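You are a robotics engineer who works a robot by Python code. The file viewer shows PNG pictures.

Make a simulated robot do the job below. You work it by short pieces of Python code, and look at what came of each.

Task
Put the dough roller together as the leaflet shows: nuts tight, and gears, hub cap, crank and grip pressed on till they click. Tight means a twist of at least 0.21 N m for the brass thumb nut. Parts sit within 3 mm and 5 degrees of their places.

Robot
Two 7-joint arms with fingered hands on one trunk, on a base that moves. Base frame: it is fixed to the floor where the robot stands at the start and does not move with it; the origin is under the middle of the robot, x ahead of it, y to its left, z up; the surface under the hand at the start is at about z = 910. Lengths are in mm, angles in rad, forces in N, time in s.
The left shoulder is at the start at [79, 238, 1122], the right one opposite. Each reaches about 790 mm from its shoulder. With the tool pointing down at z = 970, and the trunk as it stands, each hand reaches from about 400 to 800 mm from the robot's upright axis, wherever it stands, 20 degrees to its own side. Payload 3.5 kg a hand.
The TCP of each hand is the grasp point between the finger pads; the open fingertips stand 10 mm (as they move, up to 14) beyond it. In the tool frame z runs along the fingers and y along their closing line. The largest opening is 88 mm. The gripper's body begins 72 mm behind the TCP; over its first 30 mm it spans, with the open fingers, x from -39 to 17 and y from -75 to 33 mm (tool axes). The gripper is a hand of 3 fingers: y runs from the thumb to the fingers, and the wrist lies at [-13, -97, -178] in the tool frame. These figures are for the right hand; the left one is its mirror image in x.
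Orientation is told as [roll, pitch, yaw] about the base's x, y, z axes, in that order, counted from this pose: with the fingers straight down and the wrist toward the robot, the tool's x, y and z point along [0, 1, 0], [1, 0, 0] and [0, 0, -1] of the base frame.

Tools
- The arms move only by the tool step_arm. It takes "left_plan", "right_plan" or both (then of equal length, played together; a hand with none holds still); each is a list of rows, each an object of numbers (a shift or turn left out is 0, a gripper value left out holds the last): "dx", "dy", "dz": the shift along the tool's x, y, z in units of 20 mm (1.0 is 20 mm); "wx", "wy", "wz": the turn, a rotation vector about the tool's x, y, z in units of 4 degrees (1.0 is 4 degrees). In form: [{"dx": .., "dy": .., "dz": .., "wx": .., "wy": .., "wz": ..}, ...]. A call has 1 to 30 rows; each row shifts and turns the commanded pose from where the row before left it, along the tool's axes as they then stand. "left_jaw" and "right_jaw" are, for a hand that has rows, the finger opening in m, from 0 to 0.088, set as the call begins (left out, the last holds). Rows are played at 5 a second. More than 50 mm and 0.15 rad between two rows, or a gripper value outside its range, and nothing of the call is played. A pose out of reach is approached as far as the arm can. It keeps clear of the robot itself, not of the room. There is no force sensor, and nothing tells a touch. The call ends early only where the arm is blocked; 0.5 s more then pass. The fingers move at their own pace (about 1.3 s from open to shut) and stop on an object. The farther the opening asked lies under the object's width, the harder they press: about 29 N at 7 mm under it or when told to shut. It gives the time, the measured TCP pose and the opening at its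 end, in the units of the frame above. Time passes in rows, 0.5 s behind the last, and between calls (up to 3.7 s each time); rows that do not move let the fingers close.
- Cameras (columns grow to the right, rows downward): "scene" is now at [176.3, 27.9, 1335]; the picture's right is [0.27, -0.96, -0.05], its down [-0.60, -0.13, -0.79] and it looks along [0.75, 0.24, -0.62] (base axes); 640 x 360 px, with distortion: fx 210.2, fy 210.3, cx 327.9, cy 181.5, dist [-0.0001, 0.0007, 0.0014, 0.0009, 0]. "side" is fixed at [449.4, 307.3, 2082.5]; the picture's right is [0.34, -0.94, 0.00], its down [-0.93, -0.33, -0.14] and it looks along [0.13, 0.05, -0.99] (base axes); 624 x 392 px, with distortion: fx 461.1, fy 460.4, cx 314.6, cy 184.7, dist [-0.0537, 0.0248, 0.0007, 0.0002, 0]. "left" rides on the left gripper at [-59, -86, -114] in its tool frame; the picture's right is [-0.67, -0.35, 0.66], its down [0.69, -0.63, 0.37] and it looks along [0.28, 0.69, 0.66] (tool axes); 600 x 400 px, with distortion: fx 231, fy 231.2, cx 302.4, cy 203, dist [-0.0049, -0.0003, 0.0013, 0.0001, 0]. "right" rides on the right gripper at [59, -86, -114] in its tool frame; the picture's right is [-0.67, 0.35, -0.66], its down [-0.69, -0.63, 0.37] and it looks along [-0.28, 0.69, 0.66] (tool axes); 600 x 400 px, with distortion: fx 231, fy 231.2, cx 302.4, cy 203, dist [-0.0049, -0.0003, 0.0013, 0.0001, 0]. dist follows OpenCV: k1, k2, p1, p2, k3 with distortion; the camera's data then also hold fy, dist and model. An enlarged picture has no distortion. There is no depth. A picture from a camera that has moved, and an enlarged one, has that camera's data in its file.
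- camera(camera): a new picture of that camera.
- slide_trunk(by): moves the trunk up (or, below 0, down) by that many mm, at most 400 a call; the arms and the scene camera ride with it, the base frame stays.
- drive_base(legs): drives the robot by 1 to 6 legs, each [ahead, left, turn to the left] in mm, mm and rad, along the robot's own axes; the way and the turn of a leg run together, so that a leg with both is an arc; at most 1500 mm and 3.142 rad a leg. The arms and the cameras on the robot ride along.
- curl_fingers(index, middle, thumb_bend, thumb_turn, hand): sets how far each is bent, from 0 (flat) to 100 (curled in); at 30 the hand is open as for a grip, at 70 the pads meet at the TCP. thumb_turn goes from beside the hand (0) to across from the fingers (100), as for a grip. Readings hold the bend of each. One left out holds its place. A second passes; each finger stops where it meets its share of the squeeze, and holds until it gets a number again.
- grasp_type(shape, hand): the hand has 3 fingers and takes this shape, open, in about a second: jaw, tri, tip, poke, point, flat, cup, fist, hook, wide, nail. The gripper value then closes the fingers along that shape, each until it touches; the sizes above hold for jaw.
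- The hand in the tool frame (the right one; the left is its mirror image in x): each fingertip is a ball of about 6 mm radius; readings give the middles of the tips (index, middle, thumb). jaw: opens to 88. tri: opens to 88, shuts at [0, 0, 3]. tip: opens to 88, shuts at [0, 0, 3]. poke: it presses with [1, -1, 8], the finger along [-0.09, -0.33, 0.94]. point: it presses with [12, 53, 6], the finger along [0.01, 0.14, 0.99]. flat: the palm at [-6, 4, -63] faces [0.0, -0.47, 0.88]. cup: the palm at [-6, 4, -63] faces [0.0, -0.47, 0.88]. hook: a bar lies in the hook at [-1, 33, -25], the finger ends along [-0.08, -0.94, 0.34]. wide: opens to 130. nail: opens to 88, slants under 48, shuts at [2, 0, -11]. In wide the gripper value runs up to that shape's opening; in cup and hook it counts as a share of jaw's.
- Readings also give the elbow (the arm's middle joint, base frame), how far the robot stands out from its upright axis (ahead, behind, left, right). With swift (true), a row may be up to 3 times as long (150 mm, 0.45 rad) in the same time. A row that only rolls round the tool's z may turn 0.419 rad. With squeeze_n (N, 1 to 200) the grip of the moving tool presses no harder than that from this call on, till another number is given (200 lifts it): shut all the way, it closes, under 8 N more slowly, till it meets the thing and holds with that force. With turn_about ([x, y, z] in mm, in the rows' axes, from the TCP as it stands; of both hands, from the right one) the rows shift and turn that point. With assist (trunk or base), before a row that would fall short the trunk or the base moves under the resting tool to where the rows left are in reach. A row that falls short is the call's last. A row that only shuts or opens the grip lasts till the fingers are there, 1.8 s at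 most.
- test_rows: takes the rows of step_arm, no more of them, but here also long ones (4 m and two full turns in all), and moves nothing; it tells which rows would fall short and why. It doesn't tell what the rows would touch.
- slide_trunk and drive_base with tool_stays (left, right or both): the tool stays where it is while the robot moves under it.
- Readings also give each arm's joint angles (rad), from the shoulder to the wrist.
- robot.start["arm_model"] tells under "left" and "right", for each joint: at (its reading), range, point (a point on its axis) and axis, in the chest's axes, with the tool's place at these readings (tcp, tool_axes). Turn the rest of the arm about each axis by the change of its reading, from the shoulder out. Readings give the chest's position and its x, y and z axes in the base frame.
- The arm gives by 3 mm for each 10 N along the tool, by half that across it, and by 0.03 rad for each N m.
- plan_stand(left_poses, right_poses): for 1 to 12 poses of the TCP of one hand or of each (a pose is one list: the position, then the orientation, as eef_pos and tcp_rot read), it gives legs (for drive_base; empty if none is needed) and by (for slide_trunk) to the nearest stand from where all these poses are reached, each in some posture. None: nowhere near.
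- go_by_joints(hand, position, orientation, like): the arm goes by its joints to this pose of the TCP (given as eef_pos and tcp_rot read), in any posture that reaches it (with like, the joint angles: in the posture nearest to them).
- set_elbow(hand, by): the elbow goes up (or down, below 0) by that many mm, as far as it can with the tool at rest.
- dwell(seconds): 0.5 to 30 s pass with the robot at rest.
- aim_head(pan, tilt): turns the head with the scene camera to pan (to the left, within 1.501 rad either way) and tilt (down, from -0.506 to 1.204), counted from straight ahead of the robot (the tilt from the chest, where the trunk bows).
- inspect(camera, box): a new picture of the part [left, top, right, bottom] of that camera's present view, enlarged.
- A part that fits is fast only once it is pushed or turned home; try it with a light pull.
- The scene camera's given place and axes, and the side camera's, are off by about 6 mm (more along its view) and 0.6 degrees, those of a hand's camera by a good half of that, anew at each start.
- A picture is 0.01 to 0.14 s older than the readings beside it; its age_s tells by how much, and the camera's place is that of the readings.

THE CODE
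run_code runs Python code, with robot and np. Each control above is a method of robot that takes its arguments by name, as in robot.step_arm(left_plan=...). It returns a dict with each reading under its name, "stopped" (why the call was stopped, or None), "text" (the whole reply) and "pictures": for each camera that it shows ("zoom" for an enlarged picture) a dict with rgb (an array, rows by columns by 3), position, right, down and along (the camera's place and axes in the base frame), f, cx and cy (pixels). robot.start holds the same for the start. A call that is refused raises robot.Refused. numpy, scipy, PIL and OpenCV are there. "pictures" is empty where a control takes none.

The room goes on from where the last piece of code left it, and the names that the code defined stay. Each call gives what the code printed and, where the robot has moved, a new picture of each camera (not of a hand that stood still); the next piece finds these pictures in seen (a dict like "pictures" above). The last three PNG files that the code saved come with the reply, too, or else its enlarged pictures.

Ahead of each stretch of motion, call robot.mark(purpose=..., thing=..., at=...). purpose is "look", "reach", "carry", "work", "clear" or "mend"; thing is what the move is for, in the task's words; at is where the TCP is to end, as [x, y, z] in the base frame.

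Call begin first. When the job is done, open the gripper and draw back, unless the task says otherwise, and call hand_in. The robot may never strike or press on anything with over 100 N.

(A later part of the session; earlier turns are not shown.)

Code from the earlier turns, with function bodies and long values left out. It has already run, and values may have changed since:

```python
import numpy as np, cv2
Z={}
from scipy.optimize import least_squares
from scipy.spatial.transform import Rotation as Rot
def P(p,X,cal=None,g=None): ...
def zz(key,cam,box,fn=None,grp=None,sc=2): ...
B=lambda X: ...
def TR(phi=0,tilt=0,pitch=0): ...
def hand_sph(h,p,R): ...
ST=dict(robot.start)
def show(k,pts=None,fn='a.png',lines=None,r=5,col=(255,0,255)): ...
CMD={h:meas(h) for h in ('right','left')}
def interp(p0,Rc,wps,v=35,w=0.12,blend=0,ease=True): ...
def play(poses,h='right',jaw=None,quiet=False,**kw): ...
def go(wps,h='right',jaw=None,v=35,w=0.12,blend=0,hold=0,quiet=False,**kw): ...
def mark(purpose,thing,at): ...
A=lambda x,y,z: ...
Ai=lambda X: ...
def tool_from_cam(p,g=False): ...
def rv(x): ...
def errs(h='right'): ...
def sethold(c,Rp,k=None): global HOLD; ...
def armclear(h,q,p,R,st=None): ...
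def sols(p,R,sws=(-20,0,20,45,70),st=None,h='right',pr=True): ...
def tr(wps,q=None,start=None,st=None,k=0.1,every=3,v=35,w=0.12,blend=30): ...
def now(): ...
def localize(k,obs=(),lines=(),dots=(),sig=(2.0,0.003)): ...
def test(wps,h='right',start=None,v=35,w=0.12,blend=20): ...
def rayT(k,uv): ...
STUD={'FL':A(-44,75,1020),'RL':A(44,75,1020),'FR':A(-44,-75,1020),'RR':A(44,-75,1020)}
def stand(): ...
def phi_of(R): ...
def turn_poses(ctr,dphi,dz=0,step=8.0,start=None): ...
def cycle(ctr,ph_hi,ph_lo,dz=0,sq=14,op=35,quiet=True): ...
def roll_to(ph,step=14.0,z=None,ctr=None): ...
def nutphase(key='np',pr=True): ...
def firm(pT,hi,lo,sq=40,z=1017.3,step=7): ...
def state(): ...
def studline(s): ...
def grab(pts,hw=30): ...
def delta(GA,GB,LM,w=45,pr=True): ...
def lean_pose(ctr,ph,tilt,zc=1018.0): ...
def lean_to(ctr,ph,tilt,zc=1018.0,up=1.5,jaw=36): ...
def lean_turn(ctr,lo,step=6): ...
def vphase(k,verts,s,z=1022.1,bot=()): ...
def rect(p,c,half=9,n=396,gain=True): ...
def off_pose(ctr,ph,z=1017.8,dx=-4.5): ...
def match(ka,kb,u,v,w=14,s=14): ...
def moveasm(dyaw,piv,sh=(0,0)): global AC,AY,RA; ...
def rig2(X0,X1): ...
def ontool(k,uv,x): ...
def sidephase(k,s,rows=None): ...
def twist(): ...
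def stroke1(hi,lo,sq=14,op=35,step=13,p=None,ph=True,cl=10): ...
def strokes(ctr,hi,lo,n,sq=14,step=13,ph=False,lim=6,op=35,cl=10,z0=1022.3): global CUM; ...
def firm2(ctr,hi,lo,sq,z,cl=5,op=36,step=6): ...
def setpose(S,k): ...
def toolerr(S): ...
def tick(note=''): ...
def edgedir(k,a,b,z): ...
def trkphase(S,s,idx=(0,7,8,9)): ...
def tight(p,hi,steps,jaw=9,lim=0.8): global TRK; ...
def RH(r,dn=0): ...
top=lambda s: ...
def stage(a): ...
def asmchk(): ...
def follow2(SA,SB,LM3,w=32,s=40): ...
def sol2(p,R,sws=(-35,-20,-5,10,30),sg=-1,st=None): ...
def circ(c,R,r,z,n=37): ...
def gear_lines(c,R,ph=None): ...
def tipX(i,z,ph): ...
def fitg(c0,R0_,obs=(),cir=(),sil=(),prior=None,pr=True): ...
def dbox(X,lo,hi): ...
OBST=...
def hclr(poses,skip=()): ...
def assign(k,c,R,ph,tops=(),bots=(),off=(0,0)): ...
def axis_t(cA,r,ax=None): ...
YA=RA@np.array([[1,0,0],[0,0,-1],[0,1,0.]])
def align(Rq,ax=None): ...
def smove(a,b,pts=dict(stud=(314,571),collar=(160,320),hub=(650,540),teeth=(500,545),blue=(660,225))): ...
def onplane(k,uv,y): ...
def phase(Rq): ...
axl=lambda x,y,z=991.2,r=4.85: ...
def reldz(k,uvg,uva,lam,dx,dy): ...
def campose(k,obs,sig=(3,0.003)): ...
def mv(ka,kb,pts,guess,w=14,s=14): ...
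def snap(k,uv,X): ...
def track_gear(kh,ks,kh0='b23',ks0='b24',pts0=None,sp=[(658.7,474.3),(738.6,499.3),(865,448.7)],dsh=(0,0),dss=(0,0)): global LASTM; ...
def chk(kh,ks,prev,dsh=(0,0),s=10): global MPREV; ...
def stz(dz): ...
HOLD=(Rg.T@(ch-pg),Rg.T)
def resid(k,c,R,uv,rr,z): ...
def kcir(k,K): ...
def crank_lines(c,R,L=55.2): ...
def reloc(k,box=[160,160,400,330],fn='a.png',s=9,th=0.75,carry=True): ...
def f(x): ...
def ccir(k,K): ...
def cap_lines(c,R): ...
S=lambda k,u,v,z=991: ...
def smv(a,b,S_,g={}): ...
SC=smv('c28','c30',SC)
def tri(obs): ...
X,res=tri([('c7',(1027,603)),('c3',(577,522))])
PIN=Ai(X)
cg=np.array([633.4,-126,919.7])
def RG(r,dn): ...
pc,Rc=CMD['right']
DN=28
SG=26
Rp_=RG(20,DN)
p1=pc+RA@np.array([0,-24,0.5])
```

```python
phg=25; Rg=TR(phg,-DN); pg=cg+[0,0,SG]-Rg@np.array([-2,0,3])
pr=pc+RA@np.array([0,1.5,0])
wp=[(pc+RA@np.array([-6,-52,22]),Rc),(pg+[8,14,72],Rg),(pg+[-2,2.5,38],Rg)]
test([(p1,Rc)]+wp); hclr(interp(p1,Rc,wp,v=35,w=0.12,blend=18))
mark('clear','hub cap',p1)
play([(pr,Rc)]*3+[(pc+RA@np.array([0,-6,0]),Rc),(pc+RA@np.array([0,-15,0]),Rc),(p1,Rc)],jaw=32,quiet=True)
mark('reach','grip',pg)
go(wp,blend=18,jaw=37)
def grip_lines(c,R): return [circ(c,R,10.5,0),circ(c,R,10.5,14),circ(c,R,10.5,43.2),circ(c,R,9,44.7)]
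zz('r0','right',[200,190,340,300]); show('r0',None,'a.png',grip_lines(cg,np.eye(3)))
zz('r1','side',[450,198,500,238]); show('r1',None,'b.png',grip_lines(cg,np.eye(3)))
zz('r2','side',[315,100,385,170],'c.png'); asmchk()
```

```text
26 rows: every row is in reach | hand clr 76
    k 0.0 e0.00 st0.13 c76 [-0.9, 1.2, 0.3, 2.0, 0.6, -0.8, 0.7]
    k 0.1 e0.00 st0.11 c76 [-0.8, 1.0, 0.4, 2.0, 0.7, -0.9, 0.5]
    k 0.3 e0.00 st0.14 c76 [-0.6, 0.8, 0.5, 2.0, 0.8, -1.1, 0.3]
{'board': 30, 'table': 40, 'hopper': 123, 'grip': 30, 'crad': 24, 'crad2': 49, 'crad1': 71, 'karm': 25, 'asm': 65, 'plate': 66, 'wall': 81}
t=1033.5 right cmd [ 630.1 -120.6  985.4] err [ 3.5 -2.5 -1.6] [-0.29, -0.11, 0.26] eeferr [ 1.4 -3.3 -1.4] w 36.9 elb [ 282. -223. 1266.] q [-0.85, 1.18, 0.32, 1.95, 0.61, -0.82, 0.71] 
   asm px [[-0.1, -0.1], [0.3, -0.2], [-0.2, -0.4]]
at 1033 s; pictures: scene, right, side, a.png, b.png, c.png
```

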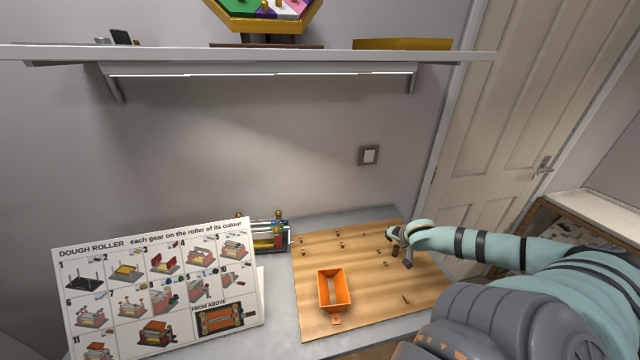

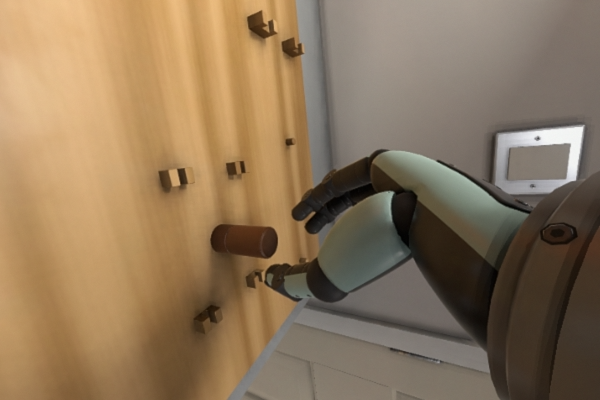

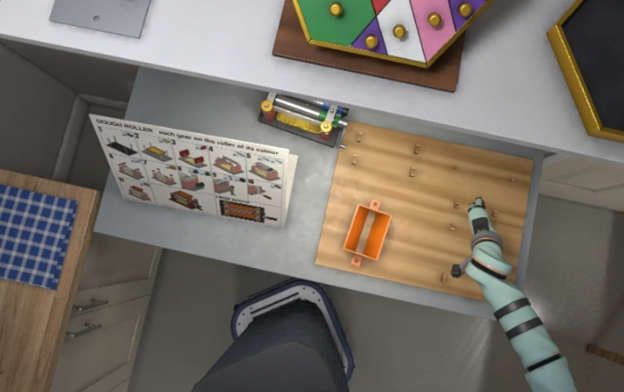

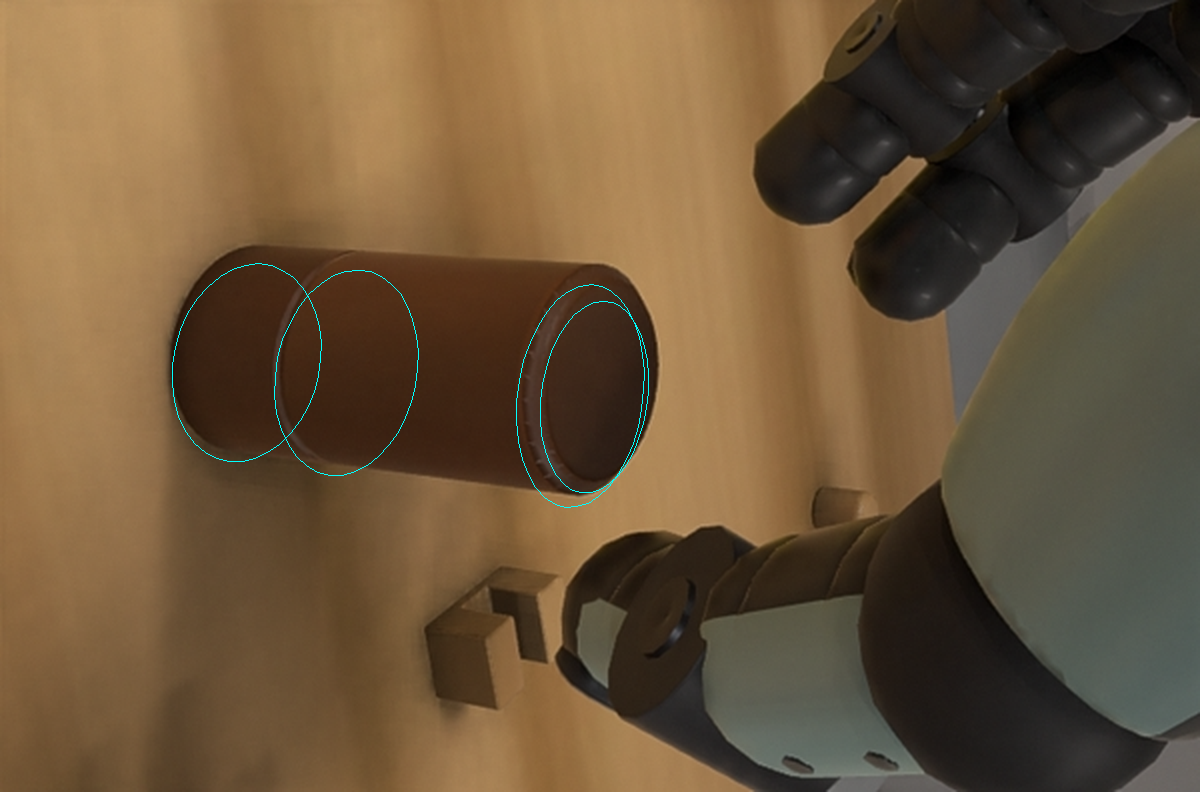

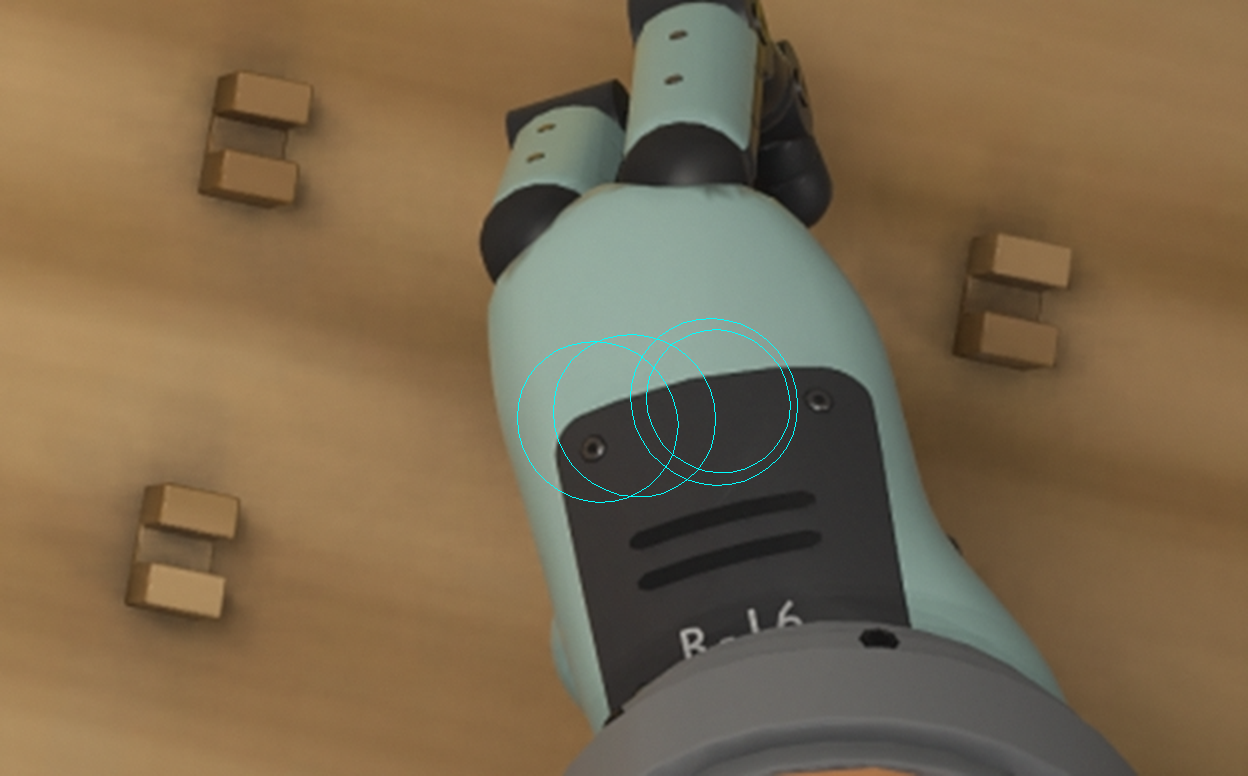

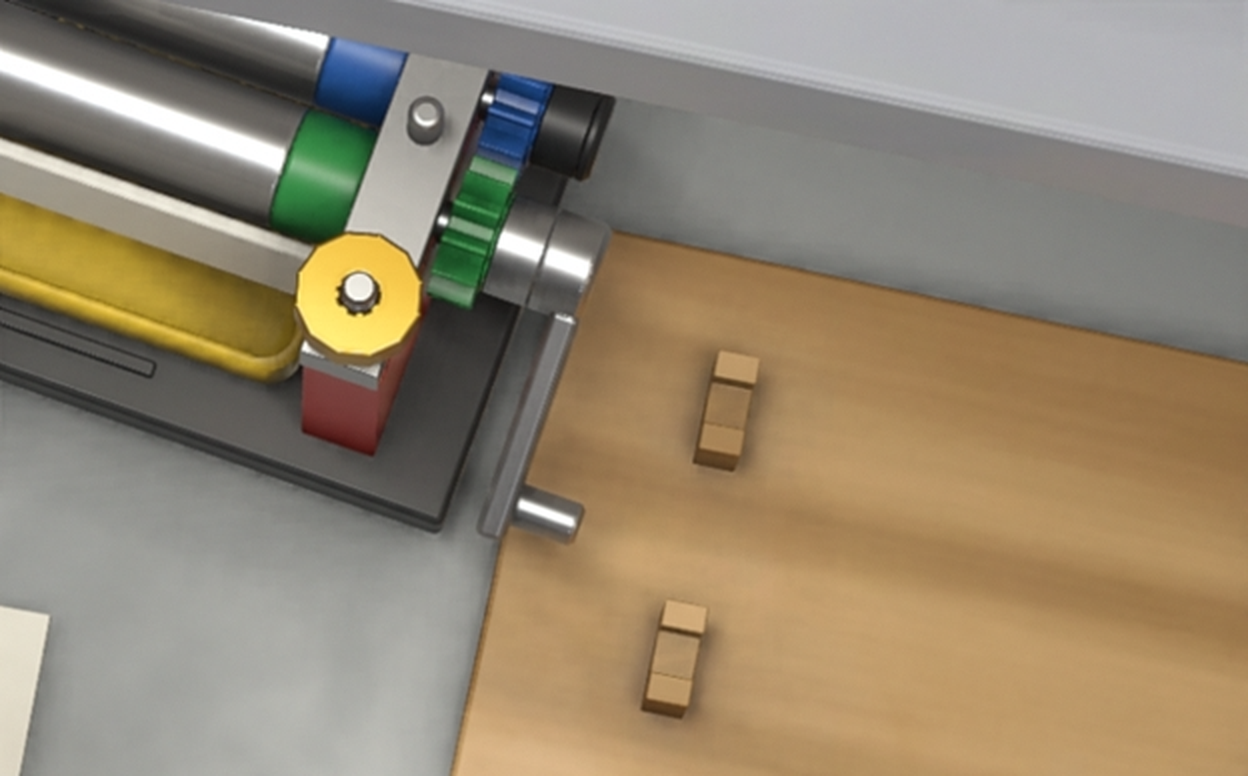

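```python
G0=dict(bot=[(172,360),(190,291),(181,420),(226,253)],gro=[(274,360),(296,289),(290,440),(330,257)],flat=[(546,390),(566,312),(570,468),(657,360),(641,292),(630,455)])
SIL0=[(300,248),(450,256),(560,262),(300,459),(450,478),(550,492)]
def f(x):
    c=np.array([x[0],x[1],919.7+x[6]]); r=[]
    for n,(rr,z) in dict(bot=(x[2],0.0),gro=(x[2],x[3]),flat=(x[4],x[5])).items(): r+=[resid('r0',c,np.eye(3),np.array(uv,float),rr,z) for uv in G0[n]]
    for uv in SIL0:
        o,d=rayT('r0',uv); n=np.cross(d,[0,0,1.]); r.append((abs((c-o)@n)/np.linalg.norm(n)-x[2])*10)
    return np.array(r+[x[6]*10,(x[2]-10.8)*5])
s=least_squares(f,[634,-126,10.6,14,9,44.7,0.1],diff_step=1e-4,x_scale=1); print(s.x.round(2).tolist(),s.fun.round(0)); GPD=s.x[2:6]
c1=np.array([s.x[0],s.x[1],919.7])
def grip_lines(c,R): return [circ(c,R,GPD[0],0),circ(c,R,GPD[0],GPD[1]),circ(c,R,GPD[2],GPD[3])]
def gcir(k,K): return [(k,uv,rr,z) for n,(rr,z) in dict(bot=(GPD[0],0.0),gro=(GPD[0],GPD[1]),flat=(GPD[2],GPD[3])).items() for uv in K.get(n,[])]
e,_=errs(); pa=c1+[0,0,SG]-Rg@np.array([-2,-0.3,3]); print(pa,pa-e,CMD['right'][0])
```

```text
[633.89, -124.41, 10.89, 13.93, 9.39, 45.53, 0.0] [ 2.  1. -4. -0.  2. -0. -2. -0.  0. -1.  2.  1. -4.  2. -1. -1. -0.  0. -0.  0.  0.  0.]
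[ 632.8 -121.4  947.4] [ 629.3 -118.9  949. ] [ 630.1 -120.6  985.4]
at 1033 s; pictures: none, as the robot has not moved
```

```python
pgc=pa-e
go([(pgc+[0,0,24],Rg),(pgc,Rg)],v=12,blend=4)
pn,Rn=now(); print(pn,'grasp point in tool',Rn.T@(c1+[0,0,SG]-pn))
zz('r3','right',[215,195,345,285]); show('r3',None,'a.png',grip_lines(c1,np.eye(3)))
```

```text
t=1034.8 right cmd [ 629.3 -118.9  949. ] err [ 4.4 -3.5  0.6] [-0.21, -0.05, 0.21] eeferr [ 2.1 -3.1 -0.3] w 36.9 elb [ 281. -214. 1237.] q [-0.75, 1.11, 0.22, 1.87, 0.52, -0.79, 0.69] 
[ 633.7 -122.4  949.7] grasp point in tool [ 0.2 -0.6  4.4]
at 1035 s; pictures: scene, right, side, a.png
```

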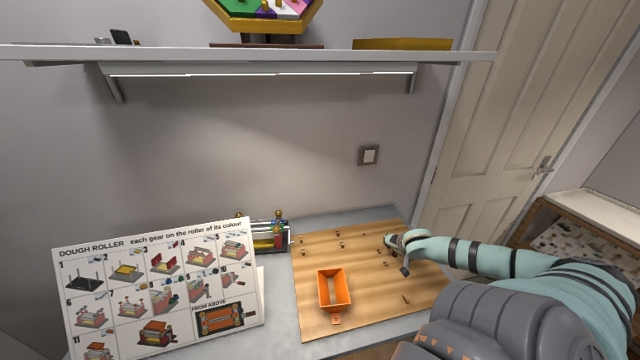

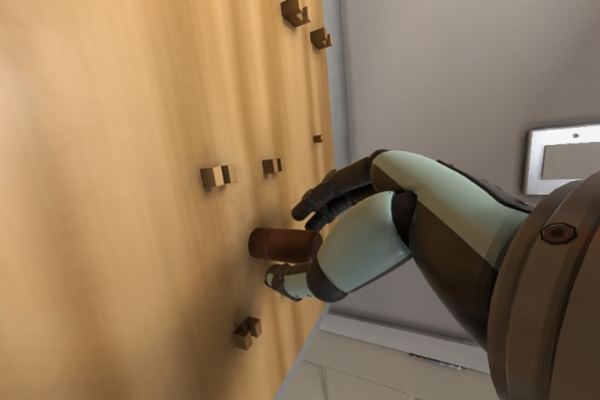

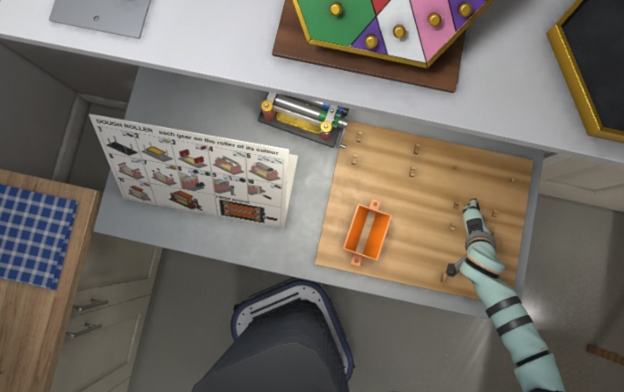

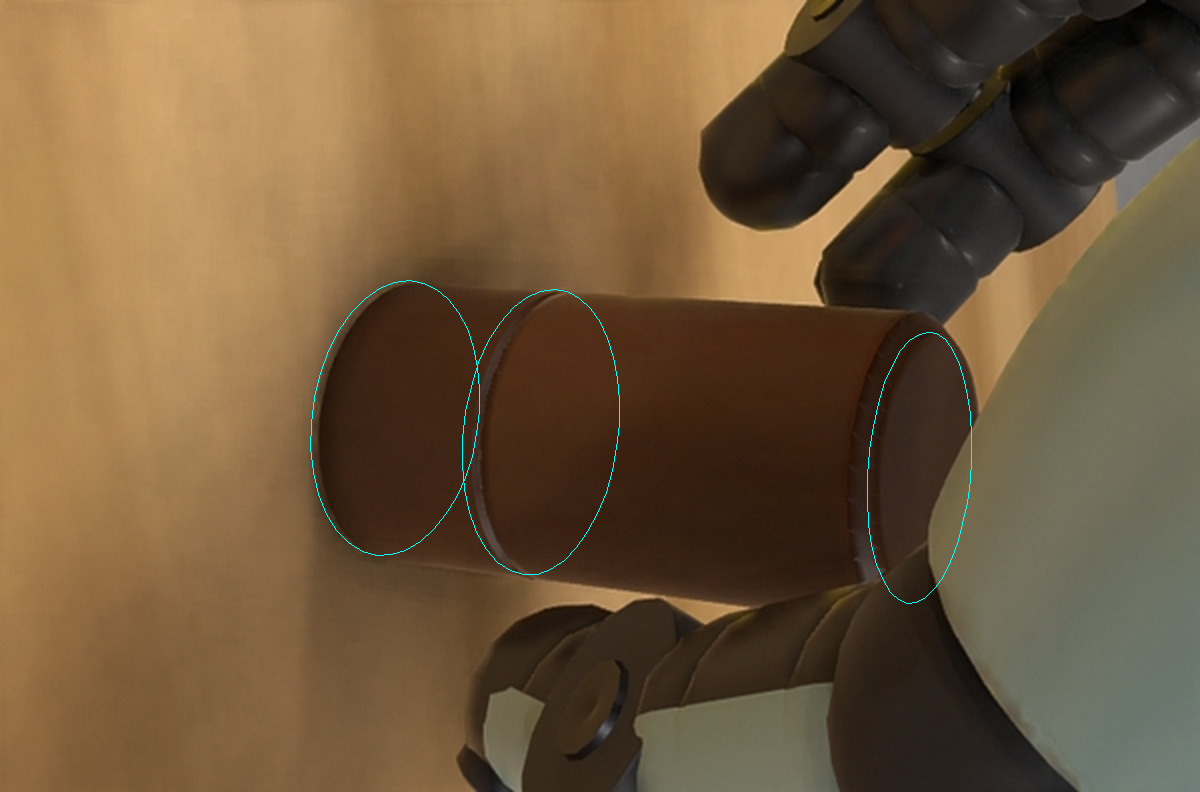

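```python
pc,Rc=CMD['right']; hx=np.array([np.cos(np.radians(phg+90)),np.sin(np.radians(phg+90)),0])
go([(pc+1.2*hx-0.3*Rc[:,1]+[0,0,-0.6],Rc)],v=12,quiet=True)
play([CMD['right']],jaw=6,squeeze_n=11); print(ST['right_fingertips'])
zz('r4','right',[215,195,345,285],'a.png')
pc,Rc=CMD['right']; mark('carry','grip',A(PIN[0],-146,PIN[2]))
go([(pc+[0,0,14],Rc)],v=5); print(ST['right_fingertips'])
zz('r5','right',[215,195,345,285],'b.png')
```

```text
t=1036.7 right cmd [ 628.5 -118.   948.4] err [ 3.3 -2.2  1. ] [-0.18, -0.04, 0.23] eeferr [ 2.3 -4.2 -0. ] w 16.3 elb [ 283. -215. 1236.] q [-0.75, 1.11, 0.22, 1.88, 0.52, -0.8, 0.69] 
[[5.0, 11.4, 2.8], [-10.0, 13.6, 2.7], [-0.7, -14.7, 2.4]]
t=1037.9 right cmd [ 628.5 -118.   962.4] err [ 3.2 -3.3 -1.4] [-0.19, -0.07, 0.18] eeferr [ 1.2 -3.5 -0.8] w 16.1 elb [ 283. -217. 1251.] q [-0.78, 1.14, 0.24, 1.9, 0.55, -0.8, 0.71] 
[[5.5, 11.0, 3.0], [-10.0, 13.6, 2.7], [-0.7, -14.7, 2.4]]
at 1038 s; pictures: scene, right, side, a.png, b.png
```

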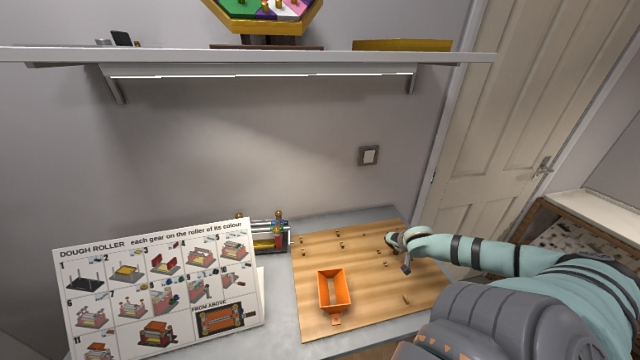

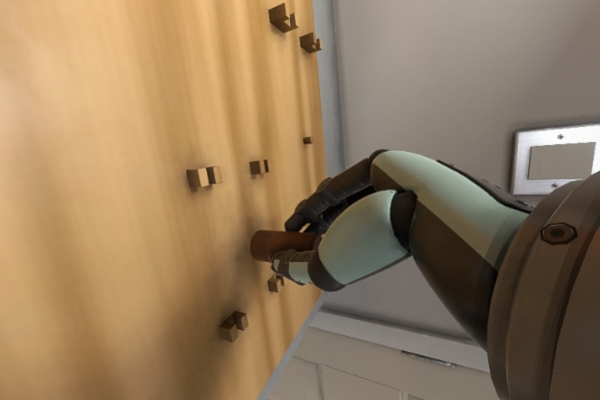

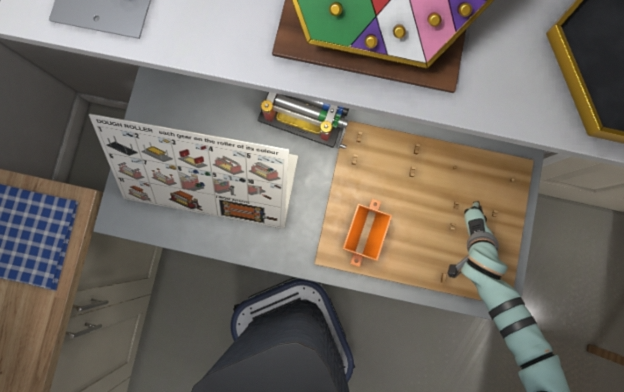

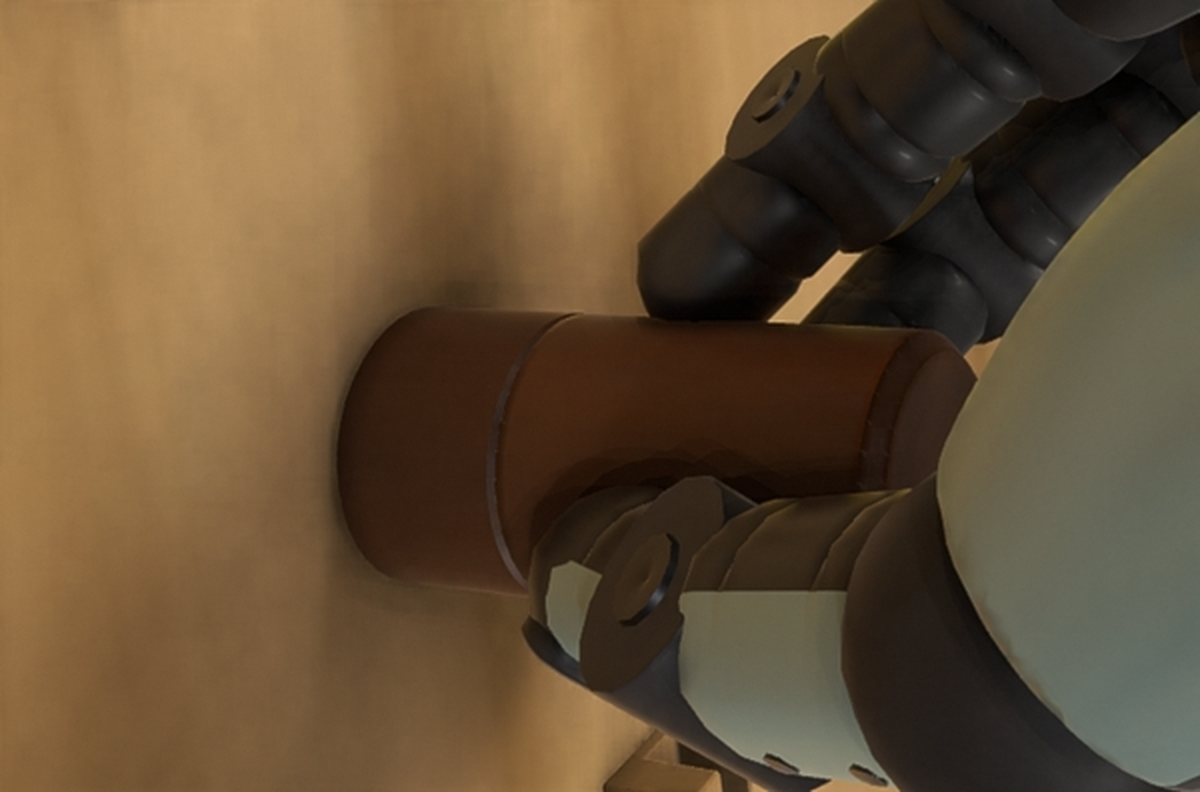

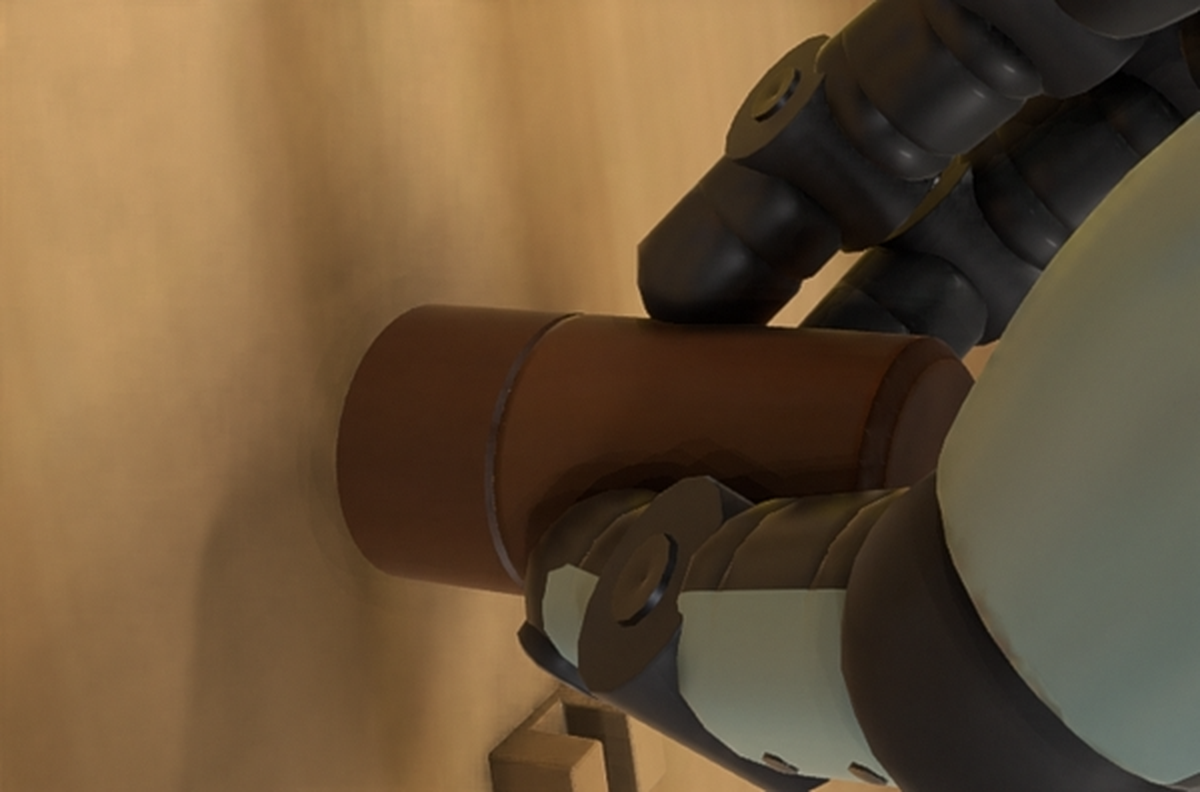

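```python
G5=dict(bot=[(337,455),(350,385),(385,328),(348,530),(380,570)],gro=[(489,460),(505,385),(545,326),(497,540)],flat=[(888,440),(905,395),(945,359)])
S5=[(480,307),(610,317),(880,333),(430,581),(510,590)]
pn,Rn=tool_from_cam('r5',True); c0=pn+Rn@np.array([-2,-0.5,3])-[0,0,SG]
c2,R2=fitg(c0,np.eye(3),cir=gcir('r5',G5),sil=[('r5',uv,GPD[0]) for uv in S5],prior=[2,2,2,3,3,1])
sethold(c2,R2,'r5'); print(HOLD[0],HOLD[1][:,2].round(3).tolist()); show('r5',None,'a.png',grip_lines(c2,R2))
def axis_R(cA,R):
    a=R@HOLD[1][:,2]; b=-RA[:,1]; v=np.cross(a,b); n=np.linalg.norm(v); R=Rot.from_rotvec(v/n*np.arctan2(n,a@b)).as_matrix()@R; return np.array(cA)-R@HOLD[0],R
pt,Rt=axis_R(A(PIN[0]-1.5,-146,PIN[2]+2),Rp_); pc,Rc=CMD['right']
wp=[(pc+[4,8,42],Rc),(pt-RA[:,1]*26+[-4,0,24],Rt),(pt,Rt)]
test(wp); poses=interp(*CMD['right'],wp,v=30,w=0.11,blend=20); OBST.pop('grip',None); hclr(poses)
X=np.array([p+R@(HOLD[0]+HOLD[1]@np.array([0,0,z])) for p,R in poses for z in (0,22,45)]); print({k:round(dbox(X,*OBST[k]).min()-11) for k in ('board','hopper','crad','crad1','crad2')})
```

```text
fit [ 635.1 -126.7  930.2] [-0.1, 0.42, -0.01] sd [0.29, 0.16, 0.35, 0.16, 0.45, 1.0] res [-0. -1. -0. -1. -1.  2.  2.  1.  2. -3.  0.  1.  3.  0.  0.  1.  0.  1. -1. -2. -0.  0. -0.]
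[ 8.9  0.8 30.1] [-0.474, 0.007, -0.88]
18 rows: every row is in reach | hand clr 144
    k 0.0 e0.00 st0.11 c90 [0.0, 0.9, -0.1, 1.4, 1.5, -0.6, 1.1]
    k 0.1 e0.00 st0.12 c90 [0.0, 0.8, 0.0, 1.4, 1.5, -0.8, 1.1]
    k 0.3 e0.00 st0.13 c86 [0.0, 0.6, 0.2, 1.4, 1.4, -0.9, 1.1]
{'board': 35, 'table': 45, 'hopper': 61, 'crad': 40, 'crad2': 54, 'crad1': 45, 'karm': 39, 'asm': 96, 'plate': 95, 'wall': 144}
{'board': 15, 'hopper': 68, 'crad': 35, 'crad1': 21, 'crad2': 37}
at 1038 s; pictures: scene, side, a.png
```

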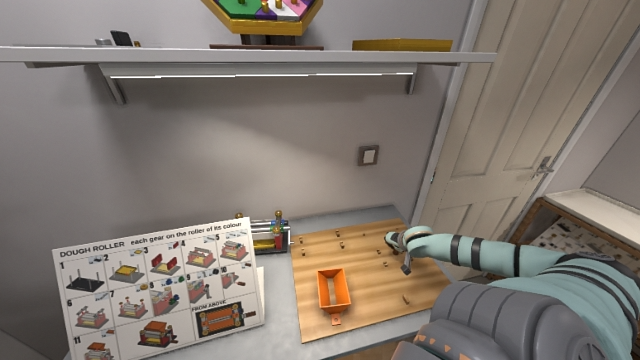

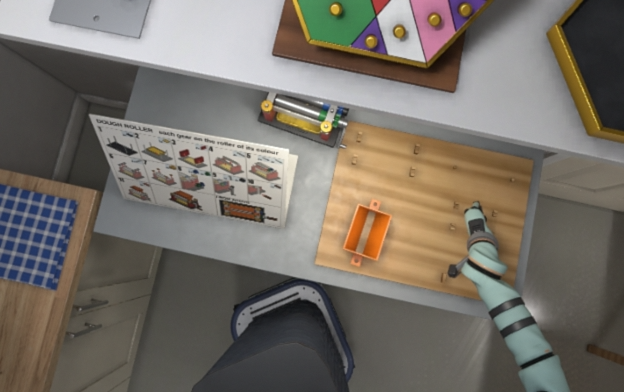

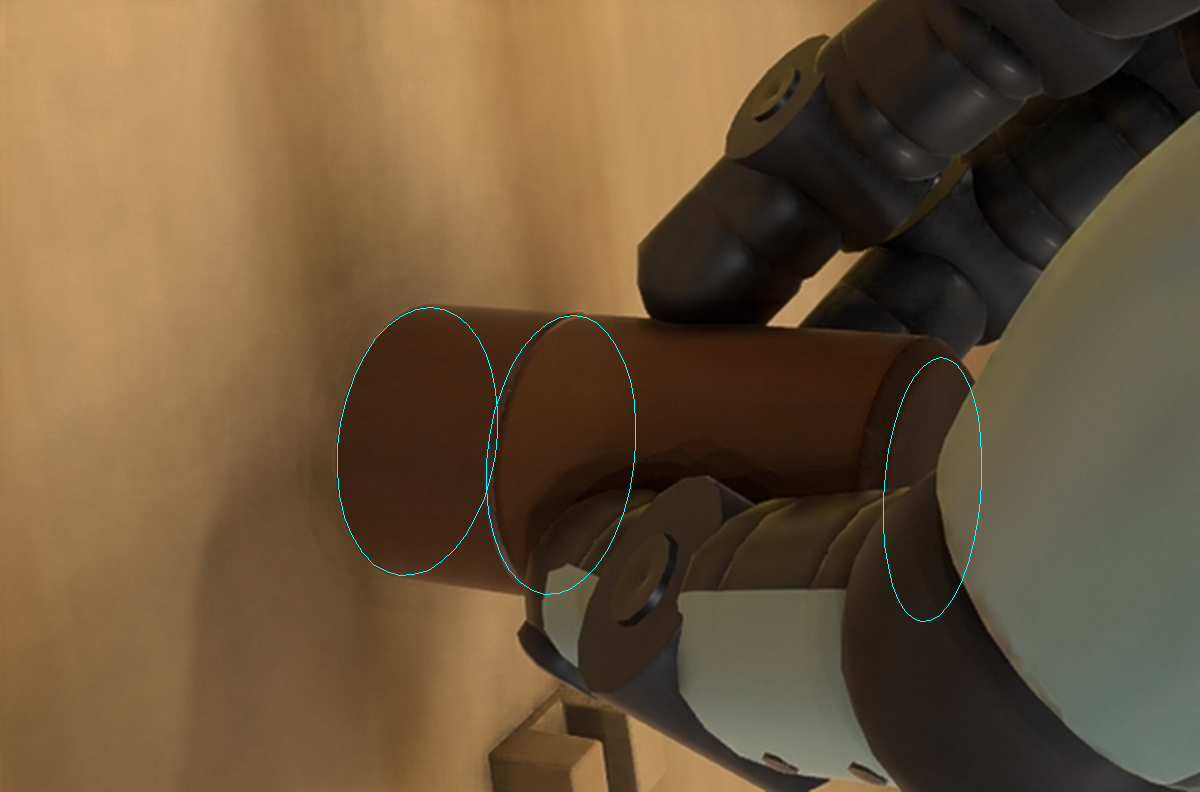

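```python
go(wp,v=30,w=0.11,blend=20); print(ST['right_fingertips'])
zz('r6','right',[120,130,360,330],'a.png'); zz('r7','right',[190,195,345,300],'b.png'); zz('r8','side',[332,132,377,165],'c.png')
```

```text
t=1042.4 right cmd [732.6 187.4 974. ] err [ 3.2 -2.3 -2.3] [0.06, -0.14, 0.14] eeferr [ 1.5 -1.3 -0.5] w 16.2 elb [ 397.  -99. 1136.] q [0.01, 0.89, -0.09, 1.44, 1.58, -0.62, 1.09] 
[[5.3, 10.2, 3.4], [-8.4, 13.6, 2.9], [0.3, -14.2, 1.3]]
at 1042 s; pictures: scene, right, side, a.png, b.png, c.png
```

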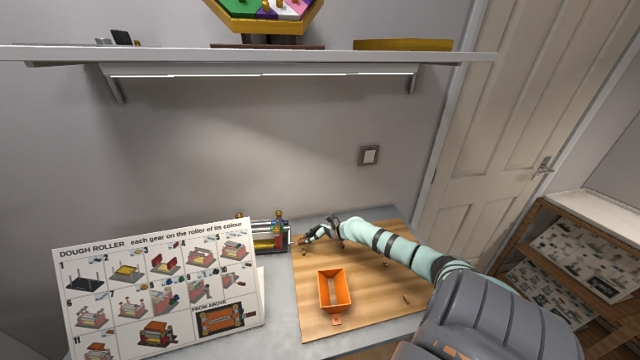

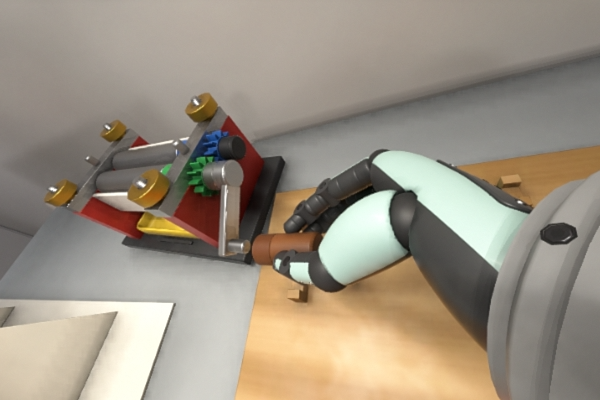

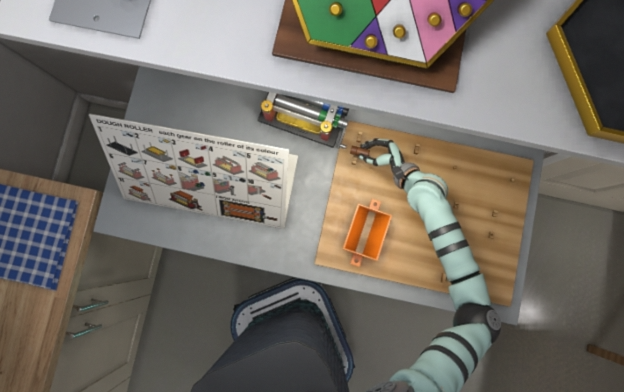

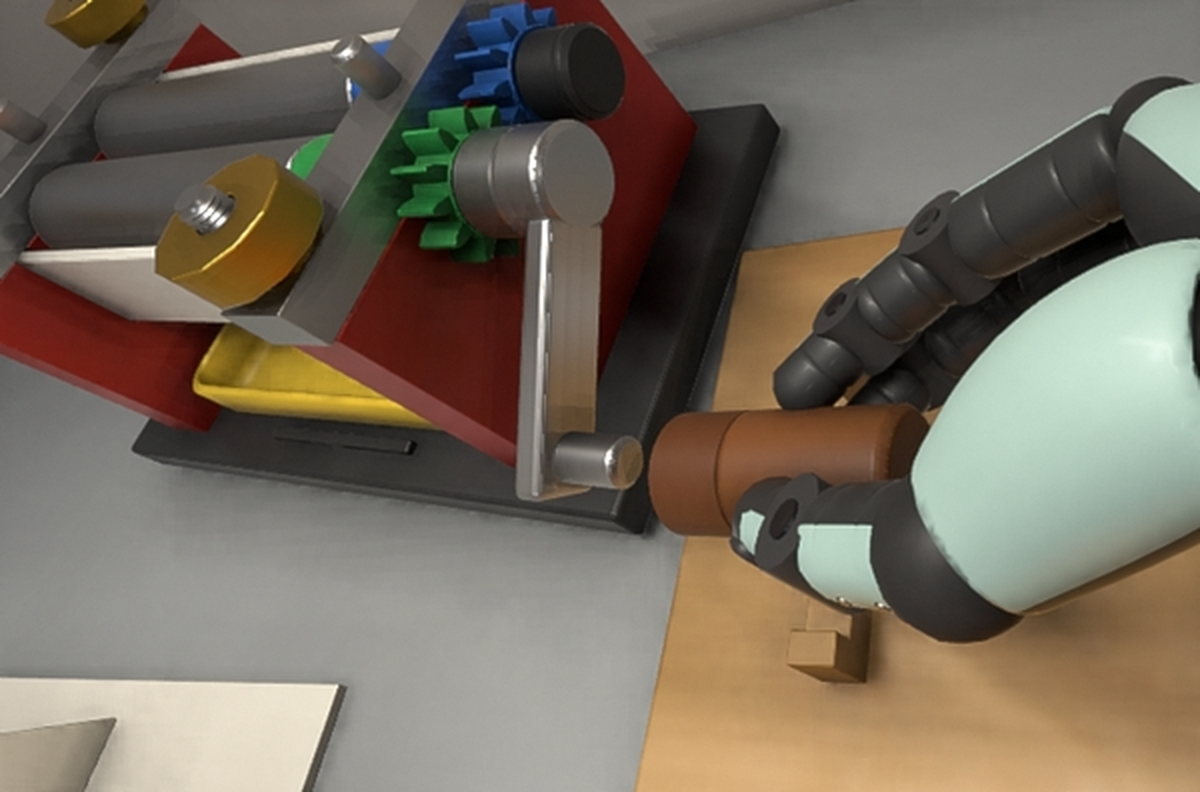

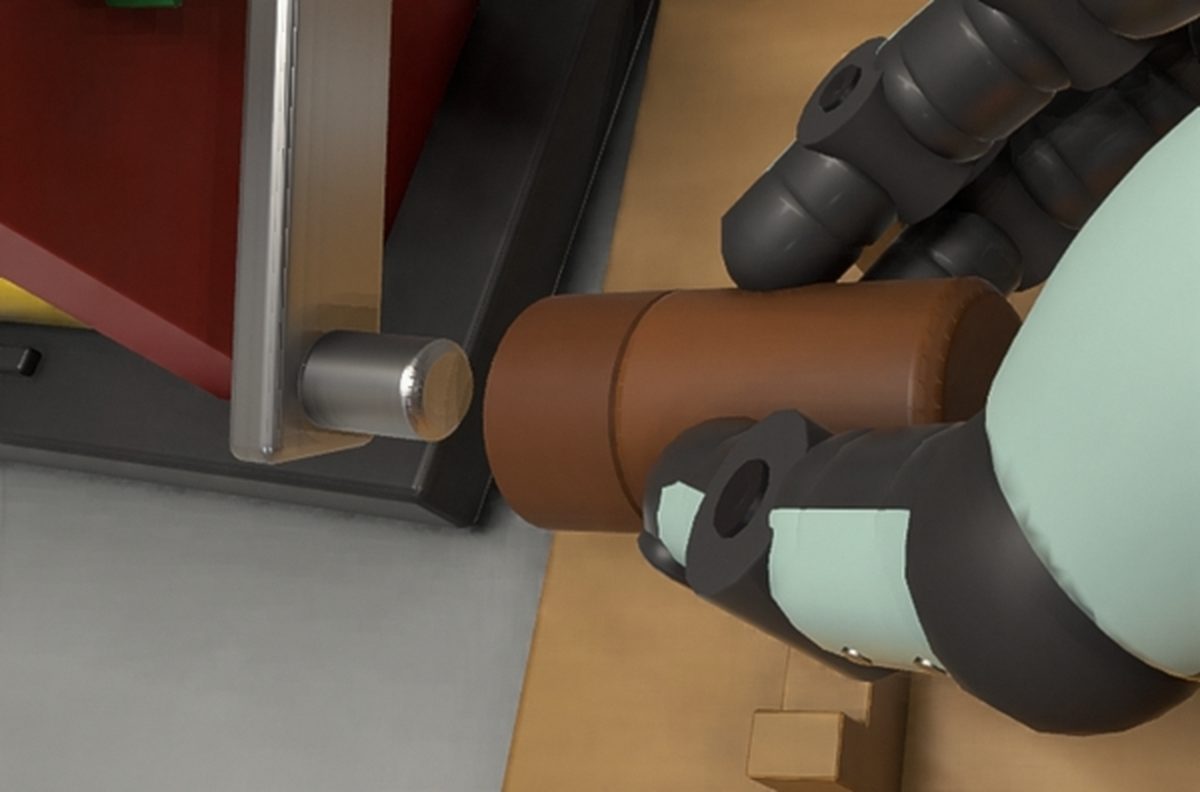

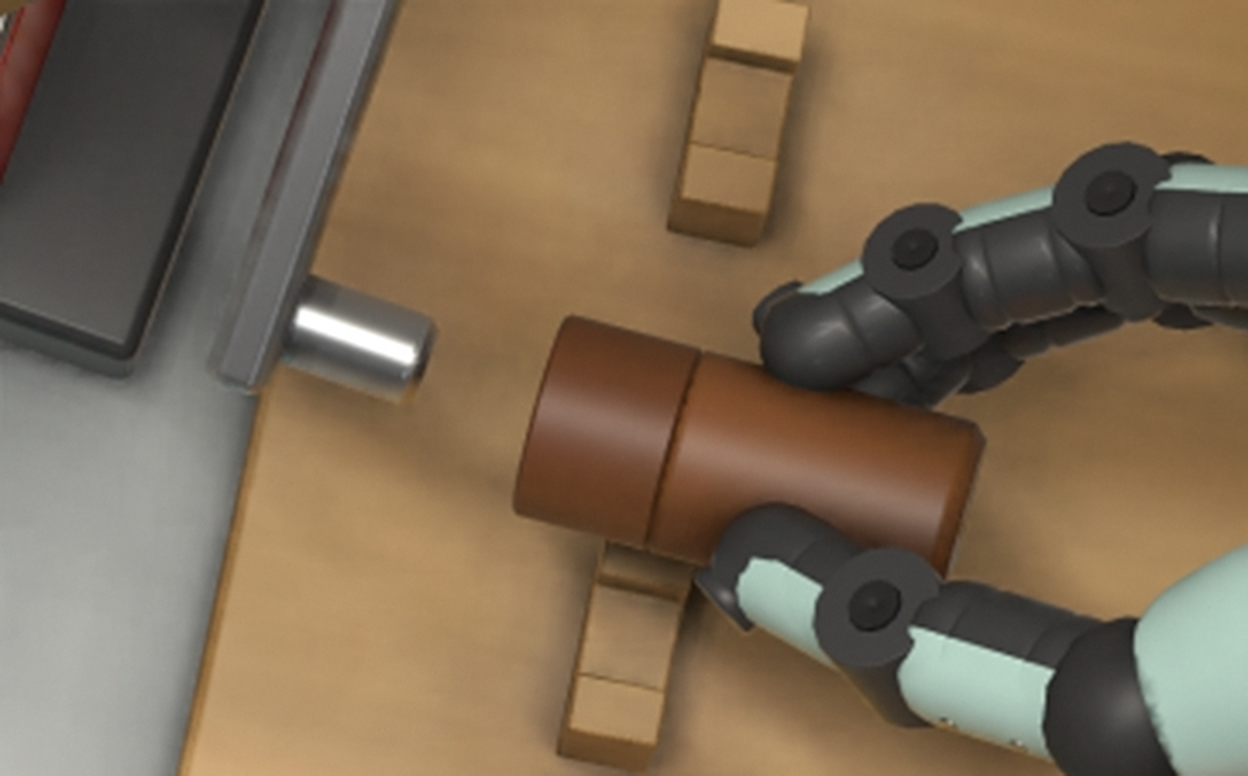

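```python
obs=[('r6',(336,343),A(-55,-84.3,997.6)),('r6',(697,124),A(55,-84.3,927.6)),('r6',(194,203),np.r_[STUD['FR'][:2],1027.6]),('r6',(345,52),A(0,-74.6,1019.6)),('r6',(199,24),A(55,66,997.6)),('r6',(209,431),A(-55,66,927.6)),('r6',(580,173),A(-14.9,-120.3,991)),('r6',(626,463),A(*PIN))]
localize('r6',obs,sig=(3,0.004))
cpn,Rpn=fitg(A(*PIN),YA,cir=[('r7',uv,4.9,-1.3) for uv in ((401,385),(412,350),(410,425))]+[('r7',uv,3.7,0) for uv in ((472,385),(445,349),(440,432),(421,390))],sil=[('r7',(380,334),4.9),('r7',(370,434),4.9),('r8',(380,298),4.9),('r8',(350,387),4.9)],obs=[('r8',(425,362),(0,0,0))],prior=[3,3,3,.2,.2,.2]); print('pin',Ai(cpn))
G7=dict(bot=[(484,410),(494,355),(520,312),(495,478),(525,518)],gro=[(614,400),(628,340),(660,296),(622,470)],flat=[(943,390),(955,335),(985,298)])
S7=[('r7',(600,294)),('r7',(720,287)),('r7',(920,279)),('r7',(570,531)),('r7',(630,532)),('r8',(620,327)),('r8',(740,360)),('r8',(950,415)),('r8',(560,521)),('r8',(680,553))]
pn,Rn=tool_from_cam('r7',True); c0=pn+Rn@HOLD[0]; Rq=Rn@HOLD[1]
c3,R3=fitg(c0,Rq,cir=gcir('r7',G7),sil=[(k,uv,GPD[0]) for k,uv in S7],obs=[('r8',(541,413),(0,0,0)),('r8',(675,446),(0,0,GPD[1]))],prior=[5,5,5,10,10,10]); print('grip',Ai(c3),(RA.T@R3[:,2]).round(3).tolist())
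pl=[circ(cpn,Rpn,3.7,0),circ(cpn,Rpn,4.9,-1.3),circ(cpn,Rpn,4.9,-14)]
show('r7',None,'a.png',grip_lines(c3,R3)+pl); show('r8',None,'c.png',grip_lines(c3,R3)+pl)
```

```text
loc [1.1 1.4 0.7] [0.13, 0.4, -0.03] res [-0. -3.  1.  4. -2. -1.  2. -3. -2. -0.  2.  1. -2.  7.  2. -2.]
fit [737.9 228.4 966. ] [-0.13, 0.02, 0.26] sd [0.06, 0.1, 0.14, 0.2, 0.2, 0.19] res [ 2. -1. -1. -4.  3. -3. -4. -3.  1.  1. -0. -2.  3. -0. -0.  0. -1.  0.  1.]
pin [ -63.2 -135.4  966. ]
fit [735.5 215.  964.8] [-5.26, 1.47, 3.16] sd [0.05, 0.07, 0.11, 1.04, 9.91, 0.46] res [ 5. -2. -2. -1. -1. -3. -4. -0.  2.  4.  3. -1.  6. -3. -2.  0.  1.  3.  2. -0. -2. -4. -5. -4. -1. -1. -1. -0. -0. -1.  0.  0.]
grip [ -63.7 -149.   964.8] [0.058, -0.994, 0.091]
at 1042 s; pictures: a.png, c.png
```

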